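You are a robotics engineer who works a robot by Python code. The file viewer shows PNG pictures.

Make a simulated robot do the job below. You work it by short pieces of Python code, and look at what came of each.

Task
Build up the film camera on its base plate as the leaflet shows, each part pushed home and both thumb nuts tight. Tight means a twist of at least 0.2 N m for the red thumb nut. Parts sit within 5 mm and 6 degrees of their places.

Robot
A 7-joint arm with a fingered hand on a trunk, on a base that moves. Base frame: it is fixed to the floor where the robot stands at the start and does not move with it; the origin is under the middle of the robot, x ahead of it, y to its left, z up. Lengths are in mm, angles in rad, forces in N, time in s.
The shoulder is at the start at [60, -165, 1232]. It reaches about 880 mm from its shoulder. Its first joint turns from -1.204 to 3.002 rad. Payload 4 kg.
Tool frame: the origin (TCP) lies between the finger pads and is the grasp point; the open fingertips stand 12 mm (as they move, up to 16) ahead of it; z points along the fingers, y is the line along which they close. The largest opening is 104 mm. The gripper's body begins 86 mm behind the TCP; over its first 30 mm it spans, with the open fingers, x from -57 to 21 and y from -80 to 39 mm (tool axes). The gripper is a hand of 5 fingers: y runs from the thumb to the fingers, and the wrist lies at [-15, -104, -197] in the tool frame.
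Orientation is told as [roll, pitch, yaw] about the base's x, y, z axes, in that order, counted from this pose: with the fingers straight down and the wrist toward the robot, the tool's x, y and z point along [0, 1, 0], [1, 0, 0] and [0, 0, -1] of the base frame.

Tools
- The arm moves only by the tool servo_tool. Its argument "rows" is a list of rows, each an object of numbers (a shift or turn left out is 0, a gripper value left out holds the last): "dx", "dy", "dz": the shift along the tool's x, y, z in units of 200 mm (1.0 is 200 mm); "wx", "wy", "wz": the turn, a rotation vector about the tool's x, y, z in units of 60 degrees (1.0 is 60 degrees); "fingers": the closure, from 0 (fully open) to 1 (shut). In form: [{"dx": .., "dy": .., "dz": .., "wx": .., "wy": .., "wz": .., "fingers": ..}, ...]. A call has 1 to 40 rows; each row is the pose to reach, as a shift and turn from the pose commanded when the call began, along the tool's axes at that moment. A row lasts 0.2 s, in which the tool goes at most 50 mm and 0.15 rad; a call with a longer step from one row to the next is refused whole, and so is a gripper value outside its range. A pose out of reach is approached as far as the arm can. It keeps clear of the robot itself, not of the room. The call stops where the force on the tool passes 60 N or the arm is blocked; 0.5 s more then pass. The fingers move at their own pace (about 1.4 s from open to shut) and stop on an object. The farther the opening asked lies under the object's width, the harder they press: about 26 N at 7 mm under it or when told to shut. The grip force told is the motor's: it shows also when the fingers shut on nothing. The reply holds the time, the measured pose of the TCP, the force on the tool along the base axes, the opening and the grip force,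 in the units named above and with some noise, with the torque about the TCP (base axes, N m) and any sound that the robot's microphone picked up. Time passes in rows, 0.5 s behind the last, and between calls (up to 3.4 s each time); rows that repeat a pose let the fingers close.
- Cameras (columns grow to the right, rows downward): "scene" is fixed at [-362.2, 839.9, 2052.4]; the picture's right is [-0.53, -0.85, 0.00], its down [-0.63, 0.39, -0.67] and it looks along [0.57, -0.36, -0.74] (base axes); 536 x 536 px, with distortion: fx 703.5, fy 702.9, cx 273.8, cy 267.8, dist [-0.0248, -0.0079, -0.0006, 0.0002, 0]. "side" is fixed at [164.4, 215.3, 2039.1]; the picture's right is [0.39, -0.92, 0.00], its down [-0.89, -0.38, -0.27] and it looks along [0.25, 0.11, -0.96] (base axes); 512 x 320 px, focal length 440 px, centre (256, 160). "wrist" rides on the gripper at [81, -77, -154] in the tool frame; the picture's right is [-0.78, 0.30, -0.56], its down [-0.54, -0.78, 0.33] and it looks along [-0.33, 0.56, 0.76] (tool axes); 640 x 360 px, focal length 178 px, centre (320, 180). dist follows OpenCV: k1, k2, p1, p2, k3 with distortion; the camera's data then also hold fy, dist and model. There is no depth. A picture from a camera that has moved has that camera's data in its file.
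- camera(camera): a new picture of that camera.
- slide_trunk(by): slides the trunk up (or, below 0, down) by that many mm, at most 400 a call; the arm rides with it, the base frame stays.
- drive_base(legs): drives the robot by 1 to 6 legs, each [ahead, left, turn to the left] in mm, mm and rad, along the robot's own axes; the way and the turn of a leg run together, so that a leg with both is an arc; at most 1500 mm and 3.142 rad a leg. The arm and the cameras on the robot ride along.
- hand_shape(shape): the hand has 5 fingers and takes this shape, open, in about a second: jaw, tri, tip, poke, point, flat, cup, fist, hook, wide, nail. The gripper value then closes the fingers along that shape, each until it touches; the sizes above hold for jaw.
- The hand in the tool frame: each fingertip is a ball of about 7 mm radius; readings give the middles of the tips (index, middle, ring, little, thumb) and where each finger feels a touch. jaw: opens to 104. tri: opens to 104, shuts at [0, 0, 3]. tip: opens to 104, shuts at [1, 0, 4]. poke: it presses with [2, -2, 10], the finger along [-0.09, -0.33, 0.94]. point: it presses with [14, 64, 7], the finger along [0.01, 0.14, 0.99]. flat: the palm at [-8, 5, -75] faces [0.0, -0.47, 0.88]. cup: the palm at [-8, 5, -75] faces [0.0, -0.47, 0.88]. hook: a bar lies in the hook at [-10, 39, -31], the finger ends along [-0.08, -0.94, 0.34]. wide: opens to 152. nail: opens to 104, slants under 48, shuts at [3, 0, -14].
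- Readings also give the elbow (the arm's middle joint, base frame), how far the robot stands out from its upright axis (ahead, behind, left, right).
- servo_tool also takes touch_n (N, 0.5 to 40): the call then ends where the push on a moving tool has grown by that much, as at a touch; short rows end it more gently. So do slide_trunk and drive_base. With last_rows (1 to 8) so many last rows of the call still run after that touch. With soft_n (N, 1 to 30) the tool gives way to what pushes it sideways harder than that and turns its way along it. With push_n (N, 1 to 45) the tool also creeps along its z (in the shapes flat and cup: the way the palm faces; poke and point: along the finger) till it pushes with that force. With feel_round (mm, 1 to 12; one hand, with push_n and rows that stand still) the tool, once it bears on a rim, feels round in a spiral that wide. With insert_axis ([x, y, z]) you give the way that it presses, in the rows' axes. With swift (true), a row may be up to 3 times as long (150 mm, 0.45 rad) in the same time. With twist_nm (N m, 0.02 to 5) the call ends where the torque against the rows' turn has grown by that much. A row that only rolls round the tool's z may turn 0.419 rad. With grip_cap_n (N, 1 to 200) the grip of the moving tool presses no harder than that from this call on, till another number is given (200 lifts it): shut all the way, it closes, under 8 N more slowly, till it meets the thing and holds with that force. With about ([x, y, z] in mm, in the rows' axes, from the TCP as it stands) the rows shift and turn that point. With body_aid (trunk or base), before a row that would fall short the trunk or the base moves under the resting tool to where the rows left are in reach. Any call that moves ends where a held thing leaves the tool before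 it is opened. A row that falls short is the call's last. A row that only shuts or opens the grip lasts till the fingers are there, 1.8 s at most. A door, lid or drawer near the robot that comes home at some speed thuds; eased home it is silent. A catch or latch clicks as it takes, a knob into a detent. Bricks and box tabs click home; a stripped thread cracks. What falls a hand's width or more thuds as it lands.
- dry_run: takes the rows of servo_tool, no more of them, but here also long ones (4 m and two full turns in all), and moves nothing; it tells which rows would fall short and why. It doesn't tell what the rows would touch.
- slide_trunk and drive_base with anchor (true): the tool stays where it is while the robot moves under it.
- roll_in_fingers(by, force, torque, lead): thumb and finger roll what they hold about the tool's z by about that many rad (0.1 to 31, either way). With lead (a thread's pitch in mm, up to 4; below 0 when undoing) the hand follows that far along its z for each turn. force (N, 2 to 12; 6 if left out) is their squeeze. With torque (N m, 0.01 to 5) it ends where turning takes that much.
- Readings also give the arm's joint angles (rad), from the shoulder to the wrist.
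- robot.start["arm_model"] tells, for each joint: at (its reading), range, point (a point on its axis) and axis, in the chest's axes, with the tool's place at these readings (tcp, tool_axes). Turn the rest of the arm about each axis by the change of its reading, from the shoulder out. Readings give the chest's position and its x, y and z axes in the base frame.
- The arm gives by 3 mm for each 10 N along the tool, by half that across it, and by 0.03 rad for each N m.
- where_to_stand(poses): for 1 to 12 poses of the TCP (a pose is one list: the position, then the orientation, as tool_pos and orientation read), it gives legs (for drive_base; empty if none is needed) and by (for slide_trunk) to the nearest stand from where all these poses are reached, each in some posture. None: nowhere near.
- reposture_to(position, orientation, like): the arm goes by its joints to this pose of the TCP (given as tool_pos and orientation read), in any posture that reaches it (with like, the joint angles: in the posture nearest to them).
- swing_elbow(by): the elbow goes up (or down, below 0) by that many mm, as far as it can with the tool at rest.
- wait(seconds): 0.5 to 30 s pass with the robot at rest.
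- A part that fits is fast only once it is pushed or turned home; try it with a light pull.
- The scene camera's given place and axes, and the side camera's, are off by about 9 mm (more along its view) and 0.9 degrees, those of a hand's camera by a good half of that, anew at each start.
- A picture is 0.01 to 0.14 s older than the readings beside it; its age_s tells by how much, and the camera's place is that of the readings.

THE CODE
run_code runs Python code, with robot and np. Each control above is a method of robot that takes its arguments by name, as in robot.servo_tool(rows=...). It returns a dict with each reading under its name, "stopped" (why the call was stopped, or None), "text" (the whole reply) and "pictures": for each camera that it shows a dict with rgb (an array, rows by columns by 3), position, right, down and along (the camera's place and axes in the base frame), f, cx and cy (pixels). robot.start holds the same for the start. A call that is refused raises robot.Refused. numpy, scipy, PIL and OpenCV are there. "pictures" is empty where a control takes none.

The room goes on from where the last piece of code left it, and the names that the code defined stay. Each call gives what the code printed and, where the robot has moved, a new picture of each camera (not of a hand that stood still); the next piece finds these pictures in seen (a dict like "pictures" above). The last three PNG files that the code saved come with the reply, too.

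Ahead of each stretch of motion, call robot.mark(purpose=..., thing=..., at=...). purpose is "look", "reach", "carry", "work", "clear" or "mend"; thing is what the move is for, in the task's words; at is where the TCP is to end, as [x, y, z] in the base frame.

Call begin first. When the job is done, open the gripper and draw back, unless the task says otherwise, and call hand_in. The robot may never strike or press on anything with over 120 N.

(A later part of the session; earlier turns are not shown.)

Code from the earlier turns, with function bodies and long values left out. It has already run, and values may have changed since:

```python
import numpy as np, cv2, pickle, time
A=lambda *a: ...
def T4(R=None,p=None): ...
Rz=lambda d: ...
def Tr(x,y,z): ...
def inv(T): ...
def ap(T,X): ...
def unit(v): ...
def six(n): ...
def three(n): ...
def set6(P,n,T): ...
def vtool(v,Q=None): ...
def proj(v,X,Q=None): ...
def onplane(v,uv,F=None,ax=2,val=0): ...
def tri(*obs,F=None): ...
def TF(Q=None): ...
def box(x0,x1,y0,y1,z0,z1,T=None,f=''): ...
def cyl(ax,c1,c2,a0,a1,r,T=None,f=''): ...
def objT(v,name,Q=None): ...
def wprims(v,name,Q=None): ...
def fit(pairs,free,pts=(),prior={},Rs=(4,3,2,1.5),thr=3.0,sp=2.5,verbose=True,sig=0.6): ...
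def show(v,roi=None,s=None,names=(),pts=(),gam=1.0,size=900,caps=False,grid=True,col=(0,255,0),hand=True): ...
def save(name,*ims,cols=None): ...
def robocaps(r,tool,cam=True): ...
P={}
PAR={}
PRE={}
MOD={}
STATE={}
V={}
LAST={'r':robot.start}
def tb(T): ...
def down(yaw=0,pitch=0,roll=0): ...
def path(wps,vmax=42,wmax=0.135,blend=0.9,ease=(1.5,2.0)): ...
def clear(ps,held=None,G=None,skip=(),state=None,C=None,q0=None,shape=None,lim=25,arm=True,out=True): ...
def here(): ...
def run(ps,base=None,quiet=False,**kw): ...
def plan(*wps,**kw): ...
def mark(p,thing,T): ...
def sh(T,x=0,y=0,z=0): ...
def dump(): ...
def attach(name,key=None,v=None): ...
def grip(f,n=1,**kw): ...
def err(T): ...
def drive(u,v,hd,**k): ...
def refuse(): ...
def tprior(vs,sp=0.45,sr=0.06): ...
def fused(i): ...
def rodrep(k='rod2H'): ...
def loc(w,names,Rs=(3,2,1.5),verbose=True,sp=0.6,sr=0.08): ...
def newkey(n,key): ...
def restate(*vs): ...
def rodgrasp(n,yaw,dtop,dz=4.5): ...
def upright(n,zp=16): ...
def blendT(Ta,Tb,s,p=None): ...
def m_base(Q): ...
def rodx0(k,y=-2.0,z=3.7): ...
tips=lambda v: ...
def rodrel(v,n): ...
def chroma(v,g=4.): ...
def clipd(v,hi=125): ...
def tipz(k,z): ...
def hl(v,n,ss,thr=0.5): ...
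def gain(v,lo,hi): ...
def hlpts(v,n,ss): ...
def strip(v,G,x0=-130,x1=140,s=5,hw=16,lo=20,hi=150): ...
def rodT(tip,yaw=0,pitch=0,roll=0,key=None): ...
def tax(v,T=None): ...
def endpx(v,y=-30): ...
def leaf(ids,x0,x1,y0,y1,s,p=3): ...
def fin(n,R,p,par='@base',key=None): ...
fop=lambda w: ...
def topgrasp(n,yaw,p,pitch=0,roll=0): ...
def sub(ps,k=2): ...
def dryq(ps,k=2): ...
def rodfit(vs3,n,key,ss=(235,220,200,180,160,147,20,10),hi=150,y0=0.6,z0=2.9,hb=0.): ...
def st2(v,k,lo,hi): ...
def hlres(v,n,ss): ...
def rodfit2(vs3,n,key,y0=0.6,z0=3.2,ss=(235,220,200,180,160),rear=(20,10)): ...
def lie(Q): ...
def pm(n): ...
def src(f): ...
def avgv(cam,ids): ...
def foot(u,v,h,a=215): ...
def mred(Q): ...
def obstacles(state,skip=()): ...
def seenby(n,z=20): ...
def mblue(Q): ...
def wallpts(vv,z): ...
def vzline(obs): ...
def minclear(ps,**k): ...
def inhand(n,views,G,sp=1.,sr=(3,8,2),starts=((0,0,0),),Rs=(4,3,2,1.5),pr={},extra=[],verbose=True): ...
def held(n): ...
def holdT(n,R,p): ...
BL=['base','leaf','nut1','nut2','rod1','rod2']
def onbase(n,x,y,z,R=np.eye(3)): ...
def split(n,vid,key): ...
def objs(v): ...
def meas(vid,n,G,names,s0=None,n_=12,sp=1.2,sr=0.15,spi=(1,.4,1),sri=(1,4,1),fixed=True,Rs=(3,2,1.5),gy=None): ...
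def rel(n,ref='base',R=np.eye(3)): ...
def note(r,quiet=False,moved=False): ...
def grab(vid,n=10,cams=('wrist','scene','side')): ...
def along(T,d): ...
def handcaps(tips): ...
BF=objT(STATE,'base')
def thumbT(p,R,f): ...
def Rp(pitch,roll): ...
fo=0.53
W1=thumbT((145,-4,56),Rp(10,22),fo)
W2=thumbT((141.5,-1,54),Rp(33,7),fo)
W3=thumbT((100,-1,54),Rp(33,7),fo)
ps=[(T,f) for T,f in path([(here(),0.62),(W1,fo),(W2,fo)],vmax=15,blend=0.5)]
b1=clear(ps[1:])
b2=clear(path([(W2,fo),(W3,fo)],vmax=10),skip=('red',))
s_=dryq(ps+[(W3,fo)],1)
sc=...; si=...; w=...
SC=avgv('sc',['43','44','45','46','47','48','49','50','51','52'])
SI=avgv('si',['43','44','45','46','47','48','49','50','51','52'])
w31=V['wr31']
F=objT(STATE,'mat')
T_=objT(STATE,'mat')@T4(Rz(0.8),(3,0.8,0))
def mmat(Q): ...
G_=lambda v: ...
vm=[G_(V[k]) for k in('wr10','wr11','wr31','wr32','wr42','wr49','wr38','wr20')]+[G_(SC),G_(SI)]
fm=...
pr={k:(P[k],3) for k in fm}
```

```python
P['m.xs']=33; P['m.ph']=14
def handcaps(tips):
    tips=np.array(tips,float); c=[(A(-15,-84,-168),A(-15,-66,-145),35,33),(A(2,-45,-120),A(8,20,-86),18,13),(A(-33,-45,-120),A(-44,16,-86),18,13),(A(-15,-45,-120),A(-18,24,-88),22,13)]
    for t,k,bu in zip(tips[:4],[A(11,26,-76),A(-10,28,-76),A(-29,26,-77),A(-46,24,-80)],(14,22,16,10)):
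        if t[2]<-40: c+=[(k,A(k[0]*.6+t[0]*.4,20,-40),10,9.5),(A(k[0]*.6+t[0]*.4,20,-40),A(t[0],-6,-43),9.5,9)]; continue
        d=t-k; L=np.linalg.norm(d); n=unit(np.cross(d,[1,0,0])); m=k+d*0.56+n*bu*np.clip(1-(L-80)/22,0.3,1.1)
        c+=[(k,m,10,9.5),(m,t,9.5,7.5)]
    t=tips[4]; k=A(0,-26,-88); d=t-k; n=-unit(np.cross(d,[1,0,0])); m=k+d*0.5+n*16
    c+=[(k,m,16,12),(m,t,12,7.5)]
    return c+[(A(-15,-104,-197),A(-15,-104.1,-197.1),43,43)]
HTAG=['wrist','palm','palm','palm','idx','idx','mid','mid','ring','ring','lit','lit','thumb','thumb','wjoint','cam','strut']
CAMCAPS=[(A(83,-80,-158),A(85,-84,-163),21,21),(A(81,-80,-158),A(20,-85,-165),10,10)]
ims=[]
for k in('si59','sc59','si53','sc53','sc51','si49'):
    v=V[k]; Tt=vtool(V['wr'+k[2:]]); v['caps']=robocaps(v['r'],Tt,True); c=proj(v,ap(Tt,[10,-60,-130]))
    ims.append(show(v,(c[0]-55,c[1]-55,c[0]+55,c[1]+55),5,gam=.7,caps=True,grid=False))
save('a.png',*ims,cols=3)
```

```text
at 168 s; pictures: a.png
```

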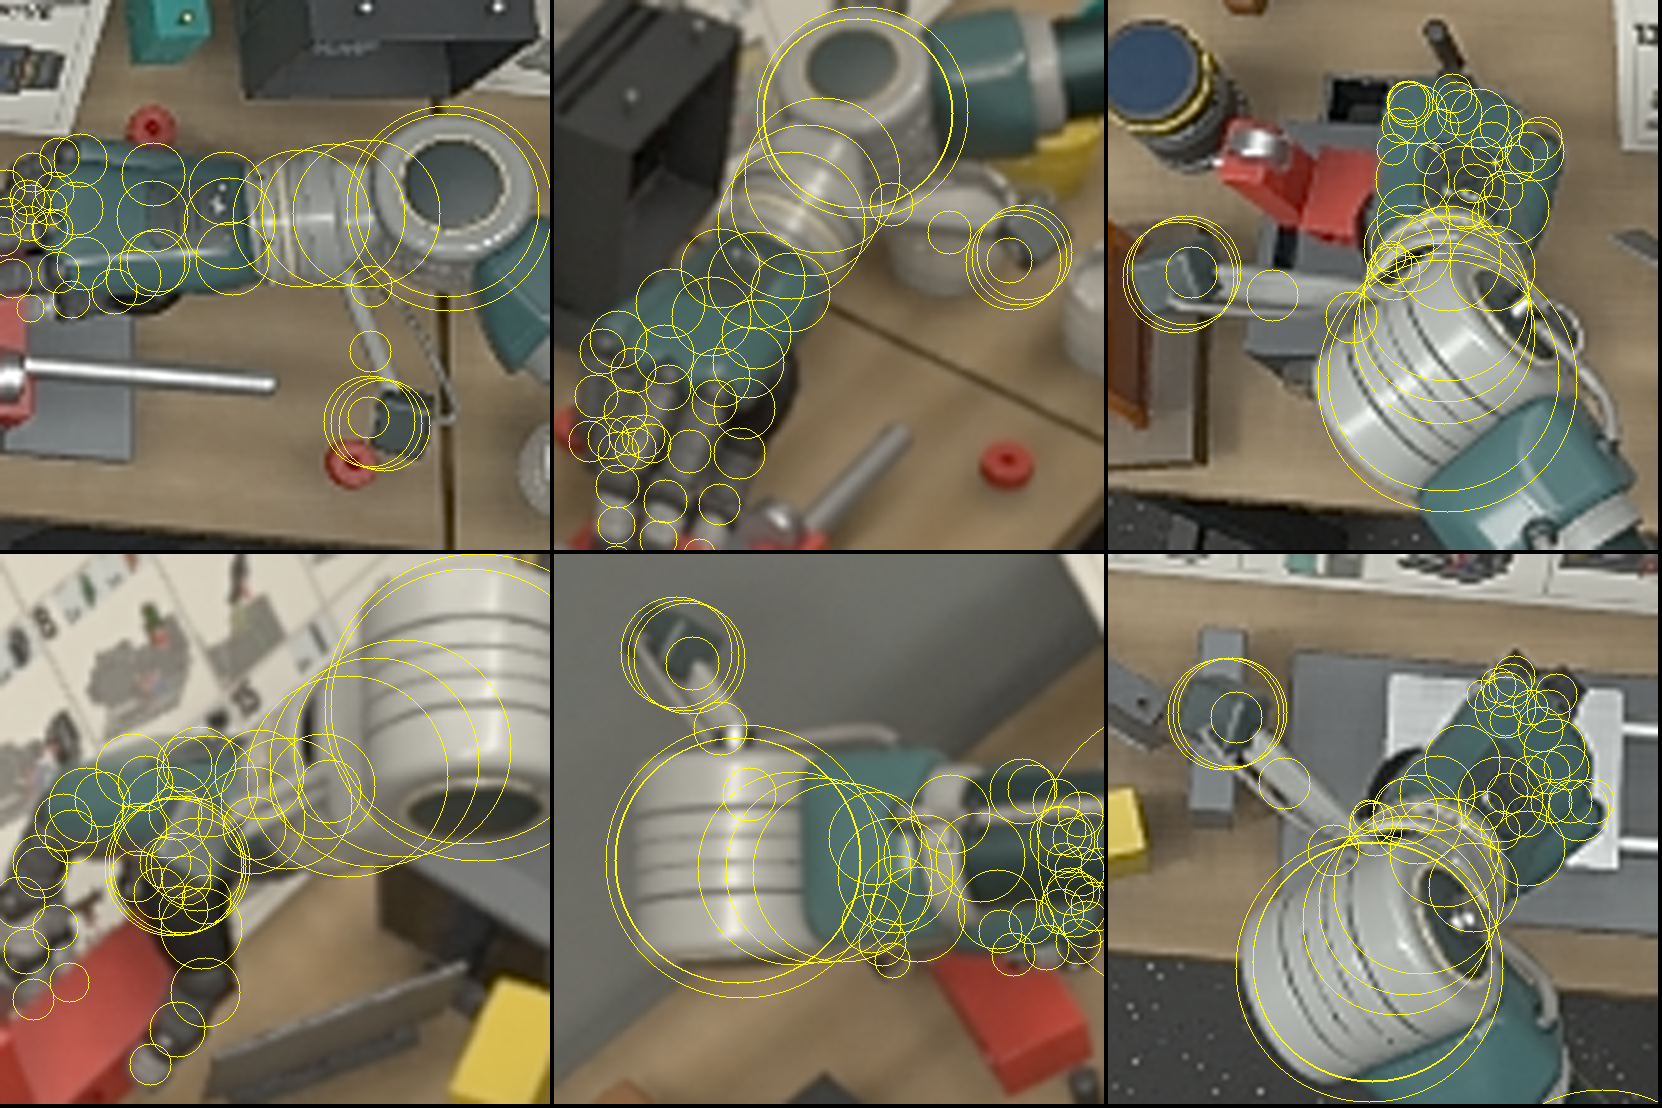

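```python
_obs=lambda state,skip=():[(n,p) for n in state if n in MOD and n not in skip and PAR.get(state[n])!='tool' for p in wprims(state,n) if 'h' not in p[3] and p[2].min()>0.1]+[('wall',box(-2000,2000,361,500,-900,900,TF())),('next',box(345,1500,-265,360,-30,0,TF())),('cups',box(365,560,-110,110,0,60,TF())),('left',box(-1600,-668,-160,360,-30,0,TF())),('can',cyl('z',-745,-45,0,125,36,TF()))]
vs=[SC,SI,V['wr10'],V['wr31'],V['wr42'],V['wr51'],V['wr55'],V['wr11']]
fit([(v,['blue']) for v in vs],three('blue0')+['u.a','u.b','u.z0','u.z1','u.sa','u.sb','u.pa','u.pb'],Rs=(2,1.5),sp=1.5,prior={'u.pa':(6,1),'u.pb':(6,1)})
res=[]
for yaw,f,name in [(180,0.,'A+'),(90,0.56,'B')]:
  for pitch in ((-8,-4,0) if name!='B' else (-6,-3,0,3,6)):
    for roll in (-10,-5,0,5,10,15):
      for dy in ((0,) if name!='B' else (0,5)):
        Gb=T4(down(yaw,pitch,roll),(0,dy,18)); Tb=objT(STATE,'blue')@Gb
        b=minclear([(Tb,f),(sh(Tb,0,0,50),f)]); m={k:(round(v[0]),str(v[1])) for k,v in b.items() if k in('wall','mat','leaf','leaf2','blue')}
        res.append((min(v[0] for k,v in m.items() if k!='blue'),name,pitch,roll,dy,m))
for r in sorted(res,key=lambda r:-r[0])[:12]: print(r)
print([r for r in sorted(res,key=lambda r:-r[0]) if r[1]=='A+'][:3])
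```

```text
n 1113 med|e| 0.32 blue0.x=247.52(0.17) blue0.y=294.87(0.15) blue0.rz=-95.93(0.32) u.a=18.16(0.13) u.b=43.81(0.26) u.z0=58.86(0.31) u.z1=63.15(0.27) u.sa=10.99(0.29) u.sb=17.78(0.22) u.pa=6.13(0.89) u.pb=6.54(0.45)
(6, 'B', -6, 15, 5, {'leaf': (48, 'cam'), 'blue': (3, 'idx'), 'mat': (12, 'wrist'), 'leaf2': (25, 'wrist'), 'wall': (6, 'mid')})
(6, 'B', -3, 5, 0, {'leaf': (13, 'cam'), 'blue': (2, 'ring'), 'mat': (12, 'wrist'), 'leaf2': (53, 'palm'), 'wall': (6, 'mid')})
(6, 'B', -3, 5, 5, {'leaf': (18, 'cam'), 'blue': (3, 'idx'), 'mat': (11, 'wrist'), 'leaf2': (48, 'palm'), 'wall': (6, 'mid')})
(6, 'B', -3, 10, 0, {'leaf': (27, 'cam'), 'blue': (3, 'idx'), 'mat': (9, 'wrist'), 'leaf2': (43, 'palm'), 'wall': (6, 'mid')})
(6, 'B', -3, 10, 5, {'leaf': (32, 'cam'), 'blue': (3, 'idx'), 'mat': (8, 'wrist'), 'leaf2': (38, 'palm'), 'wall': (6, 'mid')})
(5, 'B', -6, 5, 5, {'leaf': (17, 'cam'), 'blue': (3, 'idx'), 'mat': (19, 'wrist'), 'leaf2': (48, 'palm'), 'wall': (5, 'mid')})
(5, 'B', -6, 10, 0, {'leaf': (28, 'cam'), 'blue': (3, 'idx'), 'mat': (17, 'wrist'), 'leaf2': (43, 'wrist'), 'wall': (5, 'mid')})
(5, 'B', -6, 10, 5, {'leaf': (33, 'cam'), 'blue': (3, 'idx'), 'mat': (16, 'wrist'), 'leaf2': (38, 'palm'), 'wall': (5, 'mid')})
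(5, 'B', -6, 15, 0, {'leaf': (44, 'cam'), 'blue': (3, 'idx'), 'mat': (13, 'wrist'), 'leaf2': (30, 'wrist'), 'wall': (5, 'mid')})
(5, 'B', -3, 15, 0, {'leaf': (42, 'cam'), 'blue': (3, 'idx'), 'mat': (5, 'wrist'), 'leaf2': (32, 'wrist'), 'wall': (6, 'mid')})
(4, 'B', -6, 5, 0, {'leaf': (12, 'cam'), 'blue': (2, 'ring'), 'mat': (20, 'wrist'), 'leaf2': (53, 'palm'), 'wall': (4, 'mid')})
(4, 'B', -3, 15, 5, {'leaf': (47, 'cam'), 'blue': (3, 'idx'), 'mat': (4, 'wrist'), 'leaf2': (27, 'wrist'), 'wall': (7, 'mid')})
[(-3, 'A+', -8, 5, 0, {'blue': (5, 'idx'), 'mat': (33, 'cam'), 'leaf2': (-3, 'wjoint'), 'wall': (-1, 'wjoint')}), (-5, 'A+', -8, -10, 0, {'blue': (-2, 'ring'), 'mat': (4, 'cam'), 'leaf2': (-5, 'wjoint'), 'wall': (19, 'lit')}), (-6, 'A+', -8, 0, 0, {'blue': (4, 'idx'), 'mat': (22, 'cam'), 'leaf2': (-6, 'wjoint'), 'wall': (6, 'palm')})]
at 168 s; pictures: none, as the robot has not moved
```

```python
fin('red',np.eye(3),(79.9,0.3,40.4))
Gb=T4(down(90,-4,8),(0,0,18)); Tb=objT(STATE,'blue')@Gb
T0=here(); T1=sh(T0,22,0,28); T2=blendT(T0,Tb,0.55); T2[:3,3]=ap(TF(),[200,70,205]); T3=sh(Tb,0,-45,180); T4_=sh(Tb,0,-8,125); T5=sh(Tb,0,-5,62)
ps=plan((T1,0.53,25),(T2,0.5),(T3,0.5),(T4_,0.52),(T5,0.54,25))
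b=clear(ps,lim=30); s_=dryq(ps+[(Tb,.56)]); print(s_)
if s_=='OK' and min(v[0] for k,v in b.items() if k not in('red','rod1','rod2','base','blue'))>8:
    mark('reach','blue lens support',Tb); run(ps)
    w,sc,si=grab('60',12); loc(w,['mat','leaf','leaf2','blue'],sp=1.5,sr=.2); err(Tb)
    save('a.png',show(w,None,2,['mat','leaf','leaf2','blue','teal'],gam=.7))
```

```text
clear(21): red -0(thumb@0), wall 10(mid@20), blue 10(mid@20), rod2 16(thumb@0), rod1 17(thumb@0), base 18(mid@0), leaf 25(cam@20) | ik err 0.002, margins [1.52 1.09 1.24 0.56 0.27 0.84 1.48], qend [ 1.31  0.83 -1.33  1.16  1.22 -0.98  0.57]
OK
t 172.6 stop:None | tcp [245.8 289.5  79.8] F [-0.1 -0.5  0.5] M [-0.03  0.02  0.01] open 48.9 grip 0.0 
loc [ 0.93  0.42  1.17  0.06  0.25 -0.31]
err tool axes [ 10.62  -9.41 -59.33] [ 0.11  0.39 -0.72]
at 173 s; pictures: scene, wrist, side, a.png
```

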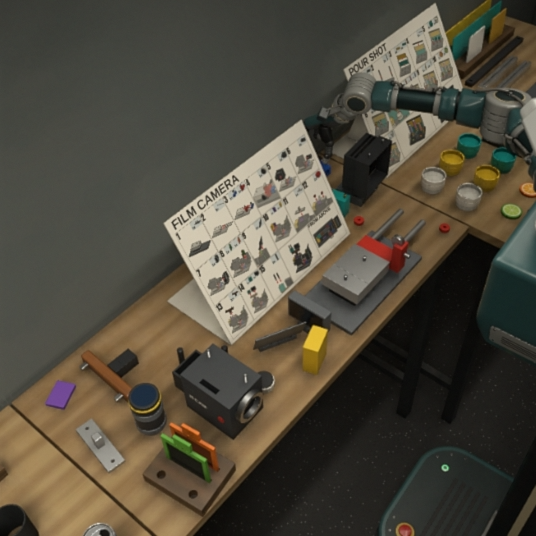

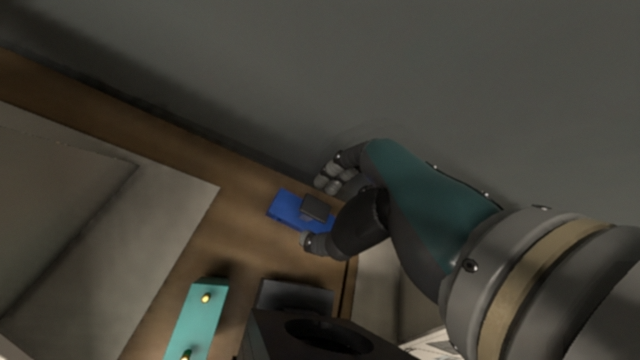

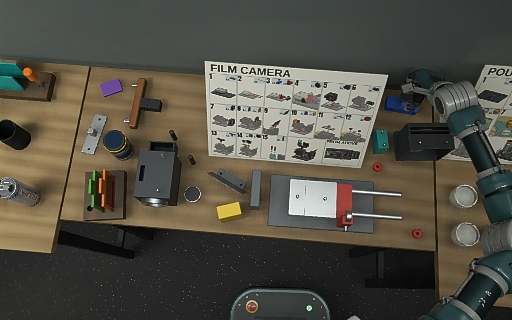

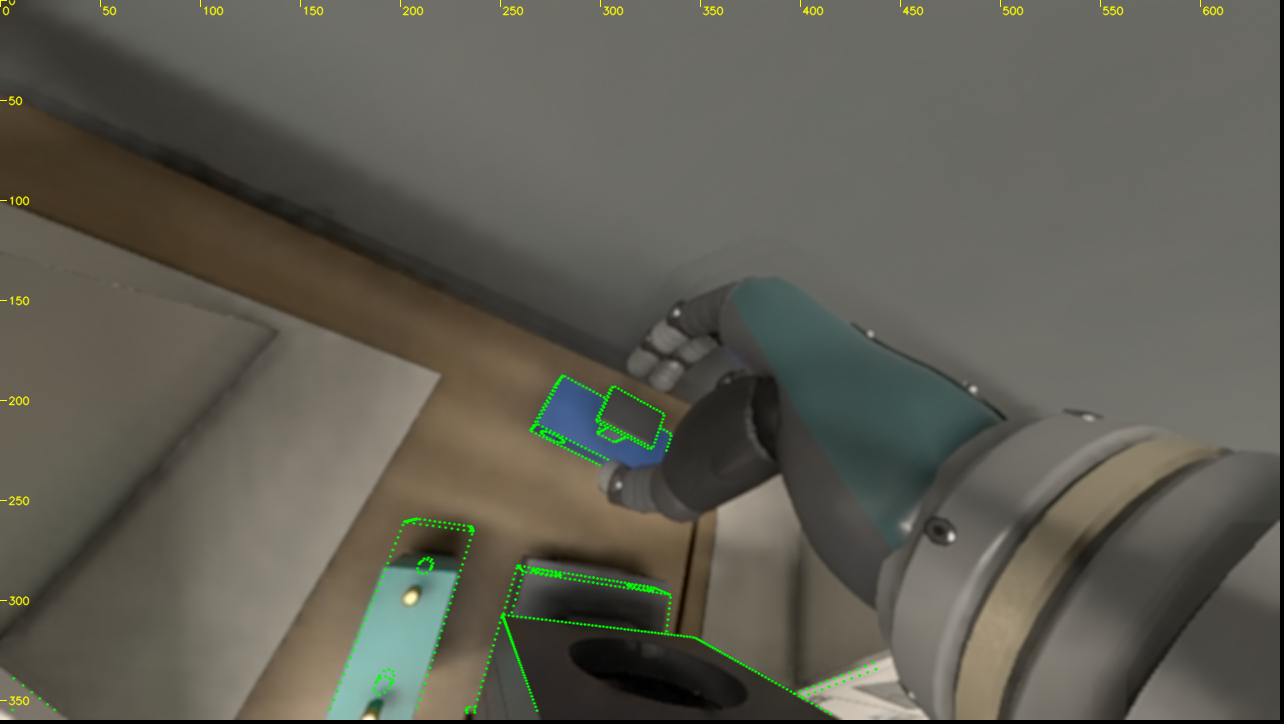

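```python
P['m.c0']=-20; t=tprior([w],1.2,.15)
fit([(w,['blue','mat','leaf']),(SI,['blue']),(SC,['blue']),(V['wr31'],['blue']),(V['wr10'],['blue']),(V['wr42'],['blue'])],three('blue0')+['u.a','u.b','u.z0','u.z1','u.sa','u.sb','m.c0']+list(t),prior=t,Rs=(2,1.5),sp=1.5)
LAST['T']=vtool(w); Tb=objT(STATE,'blue')@Gb
ps=plan((sh(Tb,0,-3,24),0.55),(sh(Tb,0,-1,0),0.56),vmax=12); clear(ps)
r=run(ps,touch_n=4); err(Tb)
w,sc,si=grab('61',10); loc(w,['blue','mat'],sp=1.2,sr=.15); err(Tb)
save('a.png',show(w,(240,140,380,260),7,['blue'],gam=.7))
if not r['stopped']: grip(1,grip_cap_n=200); print(LAST['r']['fingertips'])
```

```text
n 1536 med|e| 0.31 blue0.x=247.60(0.15) blue0.y=295.20(0.15) blue0.rz=-95.87(0.24) u.a=18.33(0.11) u.b=43.84(0.20) u.z0=59.23(0.27) u.z1=63.49(0.22) u.sa=11.70(0.18) u.sb=17.59(0.18) m.c0=-20.40(0.31) t60.x=0.98(0.10) t60.y=0.52(0.06) t60.z=0.72(0.23) t60.rx=0.05(0.07) t60.ry=0.18(0.08) t60.rz=-0.23(0.05)
clear(7): blue 1(idx@4), table 3(mid@6), wall 6(mid@6), mat 12(wrist@6), leaf 20(cam@3) | ik err 0.001, margins [1.65 1.19 1.18 1.03 1.62 1.06 2.44], qend [ 1.24  0.79 -1.39  1.07  1.22 -0.84  0.55]
t 175.5 stop:None | tcp [247.8 294.1  18.2] F [0.5 0.3 0.3] M [ 0.01 -0.03  0.  ] open 46.5 grip 0.1 
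err tool axes [-0.3  -1.05 -0.13] [-0.22 -0.07 -0.02]
loc [ 2.47  0.8   1.61 -0.03  0.03 -0.15]
err tool axes [ 1.23 -0.74  0.8 ] [-0.29 -0.21  0.05]
t 177.0 stop:None | tcp [245.  294.6  17.6] F [-0.1  0.  -0.4] M [ 0.04 -0.   -0.01] open 28.0 grip 26.2 {'mean force': [0.04, 0.06, 0.07], 'touch': [[9.3, 18.3, 3.4], [-9.0, 17.1, 4.1], None, None, [-0.1, -17.6, 2.2]]}
[[8.8, 21.8, 4.2], [-8.6, 21.9, 4.5], [-23.9, -6.3, -60.6], [-35.6, -7.3, -65.5], [-0.5, -23.2, 2.0]]
at 177 s; pictures: scene, wrist, side, a.png
```

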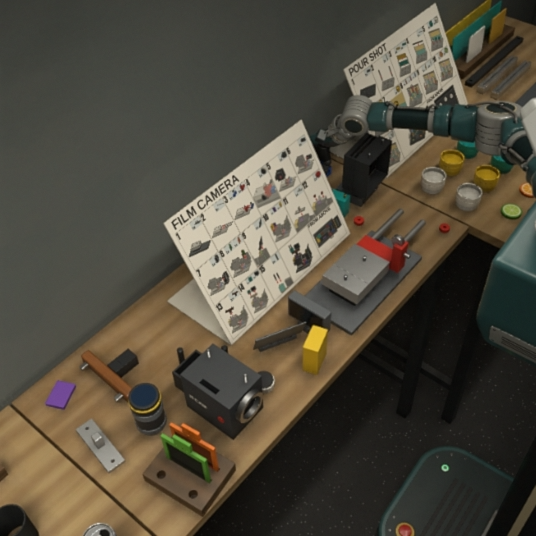

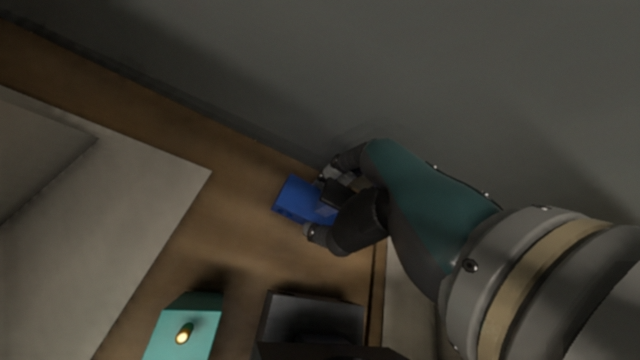

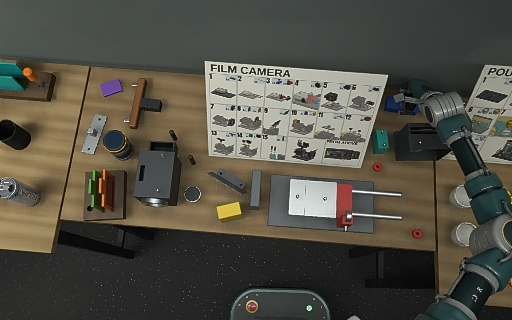

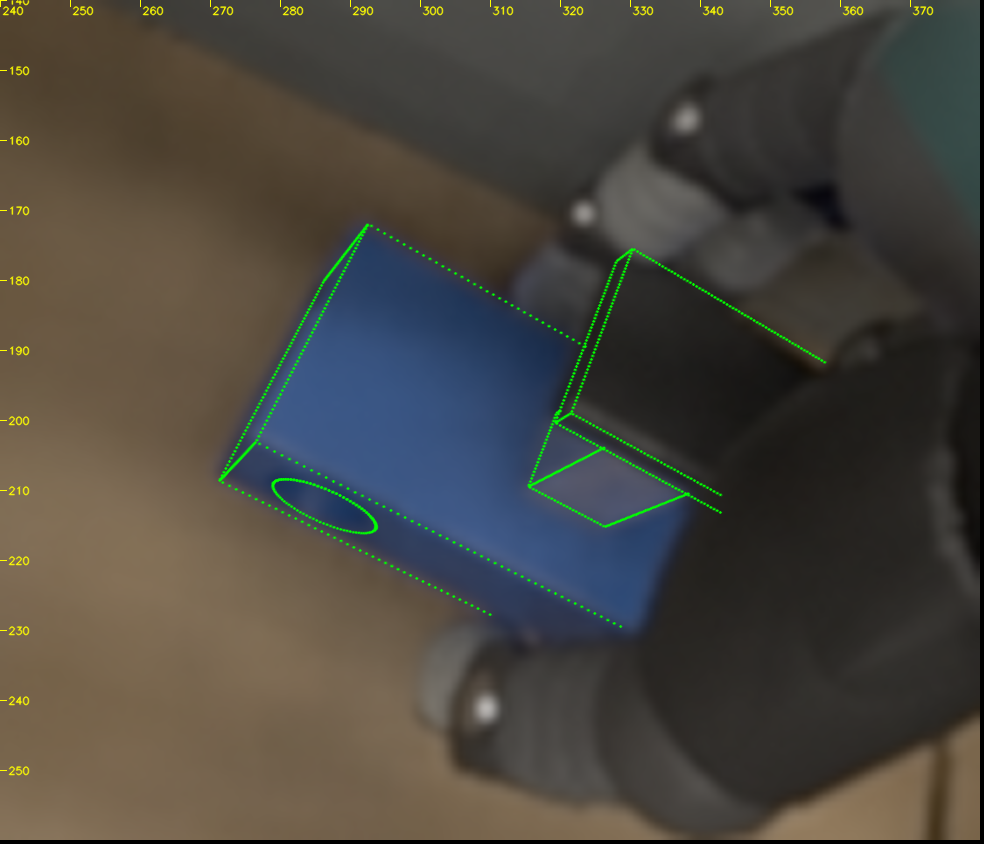

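```python
w,=grab('62',10,('wrist',)); attach('blue'); G0=held('blue'); restate(w)
G1=inhand('blue',w,G0,sp=(1,1.5,.3),sr=(1,1,2)); G0=G1; set6(P,'blueH',np.eye(4)); PRE['blueH']=G0
T0=here(); Tpre=onbase('blue',254,0.5,40.3)
T1=sh(T0,0,-8,60); T2=sh(T0,2,-35,172); T3=blendT(T0,Tpre,0.45); T3[:3,3]=ap(TF(),[250,130,212]); T4_=blendT(T0,Tpre,0.9); T4_[:3,3]=ap(TF(),[262,5,150]); T5=sh(Tpre,8,0,30)
ps=[(T,None) for T,f in plan((T1,1,28),(T2,1),(T3,1),(T4_,1),(T5,1),(Tpre,1,18))]
b=clear(ps,held='blue',lim=22); s_=dryq(ps); print(s_)
if s_=='OK' and min(v[0] for k,v in b.items() if k[:3] in('mat','lea','tea'))>8:
    mark('carry','blue lens support',onbase('blue',118,0.4,40.3)); run(ps)
    BL=['base','leaf','nut1','rod1','rod2','red']
    w,sc,si=meas('63','blue',G0,BL); rel('blue')
    save('a.png',show(w,(240,135,380,240),8,BL+['blue'],gam=.8))
    save('b.png',show(sc,(390,175,460,240),10,['blue','rod1','rod2'],gam=.8),show(si,(385,180,435,235),9,['blue','rod1','rod2'],gam=.8))
```

```text
inhand [ 1.79 -1.24  0.36  0.8  -0.46  0.34] sd [0.21 0.21 0.28 0.18 0.56 0.47] score 107
clear(22): rod2 5(idx@21), rod1 7(mid@21), rod2* 8(HELD@21), rod1* 8(HELD@21), table* 8(HELD@0), table 12(mid@0), wall 12(mid@0), mat 15(wrist@0), leaf 18(cam@0), mat* 20(HELD@14) | ik err 0.001, margins [1.51 1.18 1.2  0.74 0.78 0.63 1.79], qend [ 1.1   1.34 -1.3   1.74  2.05 -1.29 -1.21]
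OK
t 181.7 stop:None | tcp [254.2  -6.1  59.1] F [ 0.7  0.6 -1.4] M [ 0.01 -0.01 -0.02] open 27.9 grip 26.1 {'touch': [[8.9, 17.9, 3.3], [-8.0, 18.0, 3.8], None, None, [-0.3, -18.4, 1.9]]}
loc [ 0.32  1.62 -0.49 -0.1  -0.12  0.02] inhand [ 0.4   0.05  0.24  1.09 -0.3   0.19]
blue in base [252.44  -1.64  41.83] [-0.05 -1.16 -0.38]
at 182 s; pictures: scene, wrist, side, a.png, b.png
```

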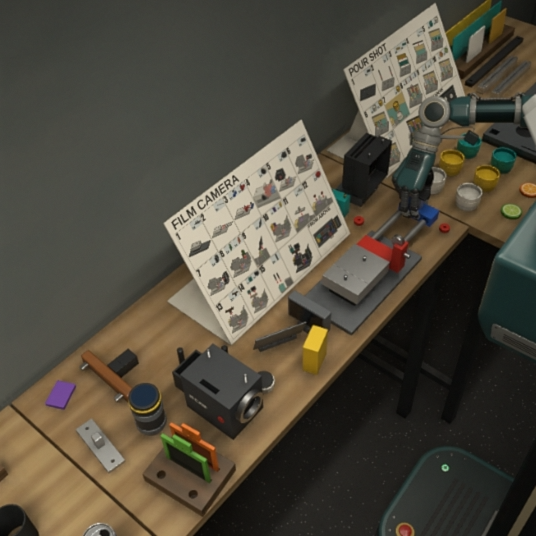

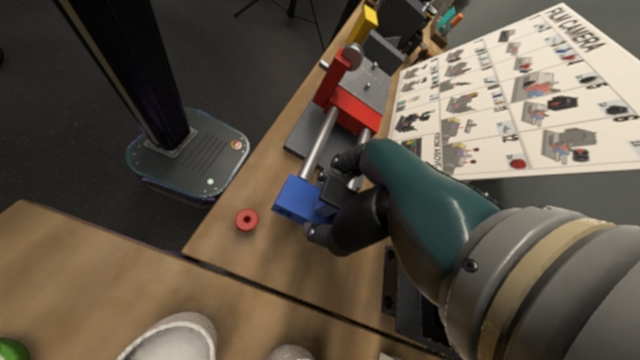

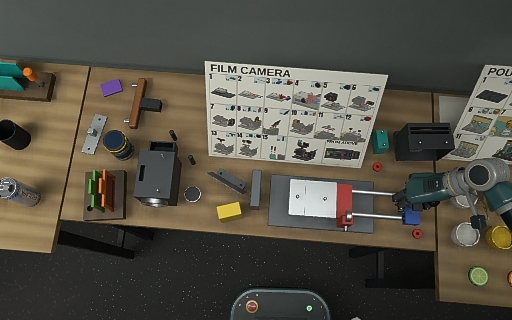

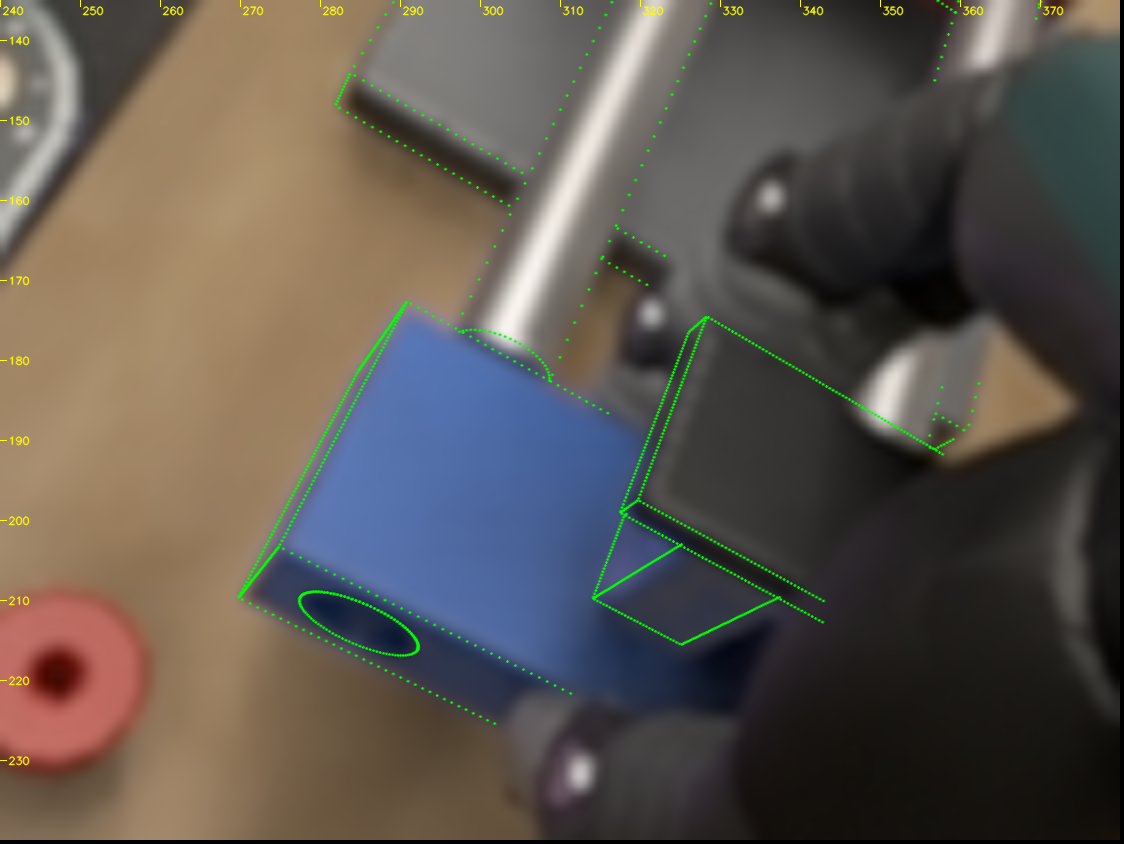

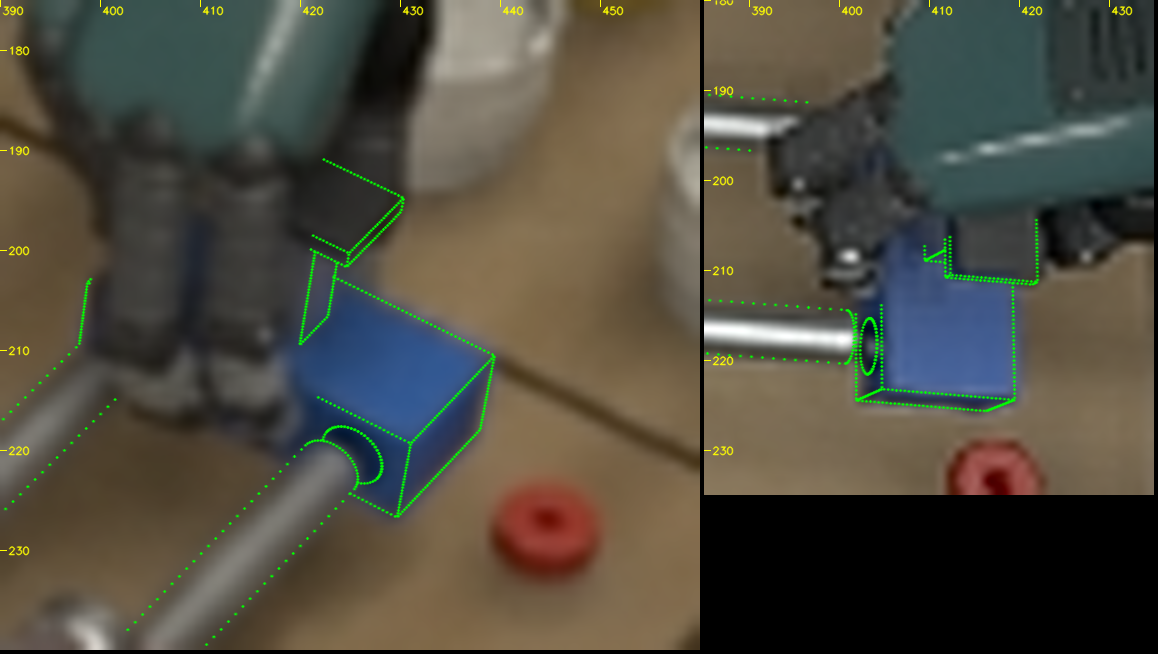

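```python
ps=[(onbase('blue',x,0.6,40.2),None) for x in (250,248.5,247.5,246,244.5,243,241,238,234)]
r=run(ps,touch_n=4); rel('blue');
```

```text
t 183.9 stop:None | tcp [235.3  -3.8  59. ] F [-0.8 -0.2 -1.8] M [0.03 0.01 0.04] open 27.2 grip 25.7 {'touch': [[8.7, 17.4, 4.0], [-9.1, 17.1, 4.2], None, None, [-0.5, -18.4, 1.9]]}
blue in base [234.87   0.94  41.26] [ 0.07 -0.24  0.08]
at 184 s; pictures: scene, wrist, side
```

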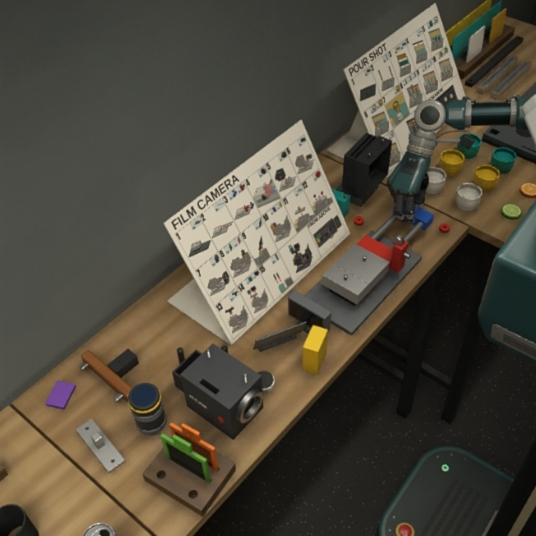

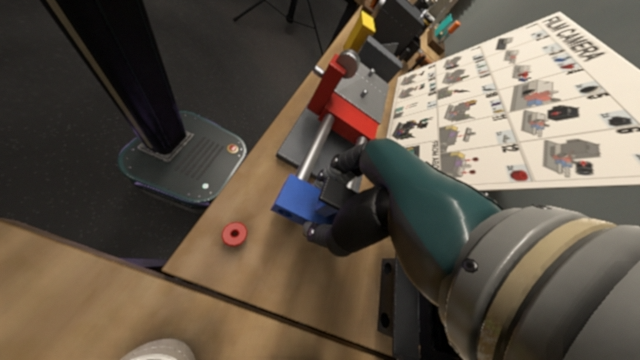

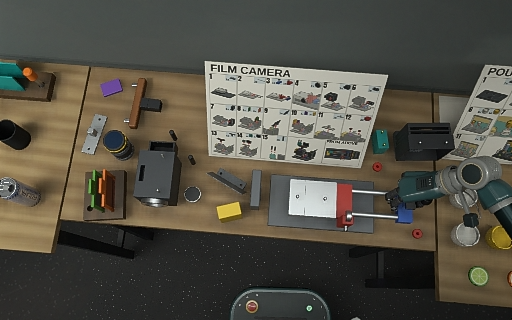

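```python
T0=here(); xb=160; Te=along(T0,xb-234.9); clear([(Te,None)],held='blue',arm=False)
st=dict(STATE); set6(P,'blue1',Tr(xb,0.4,40.3)); PAR['blue1']='@base'; st['blue']='blue1'
for fo,pit in [(0.5,28),(0.4,24),(0.3,22),(0.3,28)]:
    W1=thumbT((xb+27+14*(0.6-fo)*2.5,-2,55),Rp(8,8),fo); W2=thumbT((xb+28,-1,54),Rp(pit,6),fo); W3=thumbT((118+18+6,-1,54),Rp(pit,6),fo)
    ps=path([(Te,0.66),(W1,(fo+.56)/2),(W2,fo)],vmax=15,blend=0.5); print(fo,pit)
    clear(ps[1:],state=st,arm=False,lim=14); clear([(W2,fo)],state=st,arm=False,lim=14); clear(path([(W2,fo),(W3,fo)],vmax=10),skip=('blue',),state=st,arm=False,lim=14)
```

```text
clear(1): rod1* -3(HELD@0), rod2* -2(HELD@0), rod2 6(idx@0), rod1 6(mid@0), red 14(mid@0)
0.5 28
clear(5): blue 2(thumb@4), rod2 7(idx@0), rod1 9(mid@0)
clear(1): blue 2(thumb@0), rod2 13(thumb@0)
clear(7): red 11(mid@3), rod2 13(thumb@0)
0.4 24
clear(5): blue 2(thumb@4), rod2 7(idx@0), rod1 9(mid@0), red 13(mid@1)
clear(1): blue 2(thumb@0), rod2 13(thumb@0)
clear(7): red 10(mid@2), base 11(mid@6), rod2 13(thumb@0)
0.3 22
clear(4): blue 2(thumb@3), red 7(mid@1), rod2 8(idx@0), rod1 10(mid@0)
clear(1): blue 2(thumb@0), red 13(mid@0), rod2 13(thumb@0)
clear(7): base 9(mid@6), red 12(mid@1), rod2 13(thumb@0)
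0.3 28
clear(5): blue 2(thumb@4), rod2 8(idx@0), red 9(mid@1), rod1 9(mid@0)
clear(1): blue 2(thumb@0), rod2 13(thumb@0)
clear(7): rod2 13(thumb@0)
at 184 s; pictures: none, as the robot has not moved
```

```python
mark('work','blue lens support',along(T0,118-234.9))
r=run([(T,None) for T,f in path([(T0,1),(Te,1)],vmax=14)],touch_n=8); D=rel('blue')
if not r['stopped']:
    fin('blue',np.eye(3),(D[0,3],0.4,40.3),key='blue1'); xb=D[0,3]; fo,pit=0.42,26
    W1=thumbT((xb+33,-2,55),Rp(8,8),fo); W2=thumbT((xb+28,-1,54),Rp(pit,6),fo); W3=thumbT((118+18-0.5,-1,54),Rp(pit,6),fo)
    run(path([(here(),0.66),(W1,(fo+.56)/2),(W2,fo)],vmax=15,blend=0.5))
    run(path([(here(),fo),(W3,fo)],vmax=4.8,ease=(1,1)),touch_n=10)
    P['blue1.x']=118; w,sc,si=grab('64',10); loc(w,BL,sp=1.2,sr=.15)
    print(ap(inv(BF)@here(),LAST['r']['fingertips'])[4])
    fit([(w,['blue']),(sc,['blue']),(si,['blue'])],six('blue1'),prior={k:(P[k],3 if k[-2:]=='.x' else 1) for k in six('blue1')},sp=1.8)
    save('a.png',show(w,(200,100,420,300),5,BL+['blue'],gam=.8))
```

```text
t 187.4 stop:None | tcp [160.1  -3.7  59.2] F [ 0.1 -1.5  0. ] M [-0.02 -0.   -0.02] open 27.2 grip 25.7 {'touch': [[9.0, 18.0, 3.8], [-9.1, 18.0, 3.5], None, None, [-0.7, -18.8, 2.2]]}
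blue in base [159.73   0.89  41.46] [ 0.13 -0.14  0.2 ]
t 189.0 stop:None | tcp [156.4  -4.3  73.2] F [-0.8  0.5  0.6] M [-0.04  0.01 -0.01] open 59.1 grip 0.0 
t 191.9 stop:None | tcp [105.2  -5.2  72.1] F [4.7 0.5 0.8] M [-0.02 -0.12  0.03] open 62.5 grip 0.1 {'touch': [None, None, None, None, [-0.1, -35.7, 5.3]]}
loc [-0.53  0.91  0.54 -0.06 -0.2  -0.01]
[140.92  -0.28  50.24]
n 436 med|e| 0.40 blue1.x=117.19(0.35) blue1.y=0.30(0.22) blue1.z=40.12(0.25) blue1.rx=-0.40(0.27) blue1.ry=0.57(0.27) blue1.rz=0.18(0.42)
at 192 s; pictures: scene, wrist, side, a.png
```

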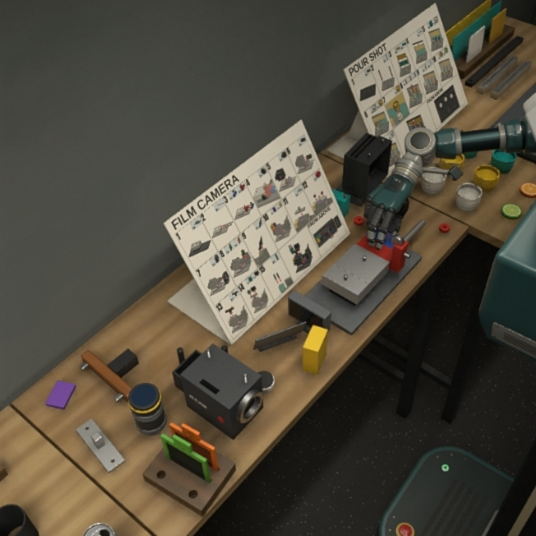

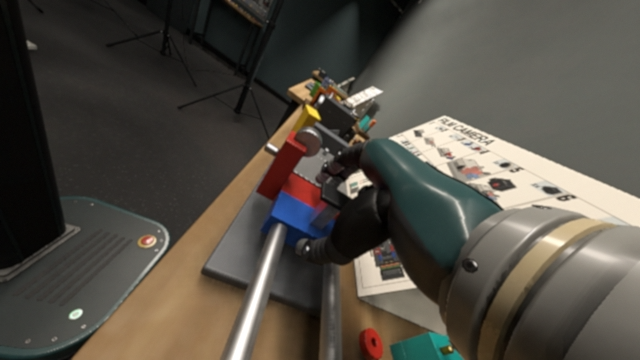

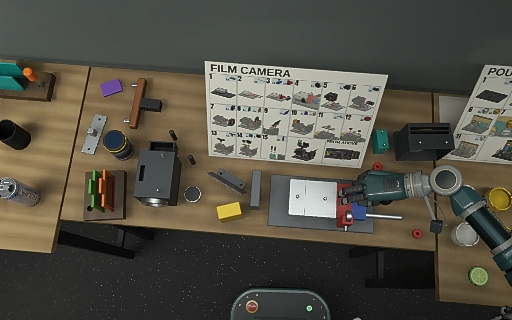

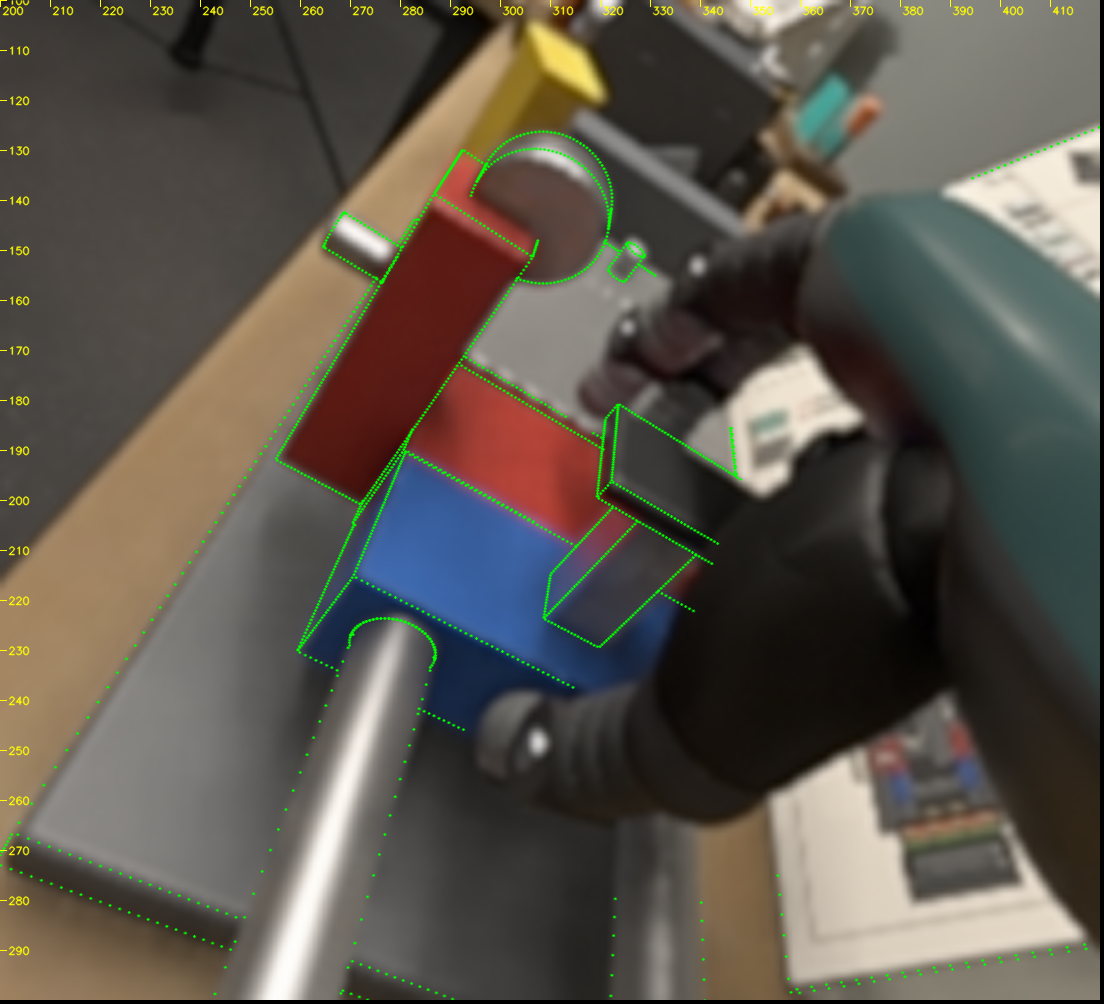

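```python
fin('blue',np.eye(3),(117.6,0.3,40.2)); dump()
print(seenby('wheel')); print(seenby('lens'))
SC=avgv('sc',[str(i) for i in (55,56,57,58,59,60,61,63,64)]); SI=avgv('si',[str(i) for i in (55,56,57,58,59,60,61,63,64)])
save('a.png',*[show(v,'wheel',None,[],size=400,gam=.7) for v in [SC,SI,V['wr49'],V['wr33'],V['wr53'],V['wr0']]],cols=3)
save('b.png',*[show(v,'lens',None,[],size=450,gam=.6) for v in [SC,SI,V['wr50'],V['wr53'],V['wr0'],V['wr9']]],cols=3)
```

```text
[('wr0', 30), ('wr1', 20), ('wr33', 59), ('wr34', 60), ('wr49', 49), ('wr50', 23), ('wr53', 53), ('wr54', 53), ('wr57', 1), ('wr58', 18), ('wr63', 3)]
[('wr0', 66), ('wr1', 39), ('wr2', 33), ('wr3', 44), ('wr4', 44), ('wr5', 103), ('wr6', 72), ('wr7', 73), ('wr8', 72), ('wr9', 109), ('wr33', 44), ('wr34', 43), ('wr35', 6), ('wr36', 43), ('wr37', 43), ('wr50', 130), ('wr53', 126), ('wr54', 126), ('wr56', 16), ('wr57', 22), ('wr58', 29), ('wr59', 25), ('wr63', 18), ('wr64', 26)]
at 192 s; pictures: a.png, b.png
```

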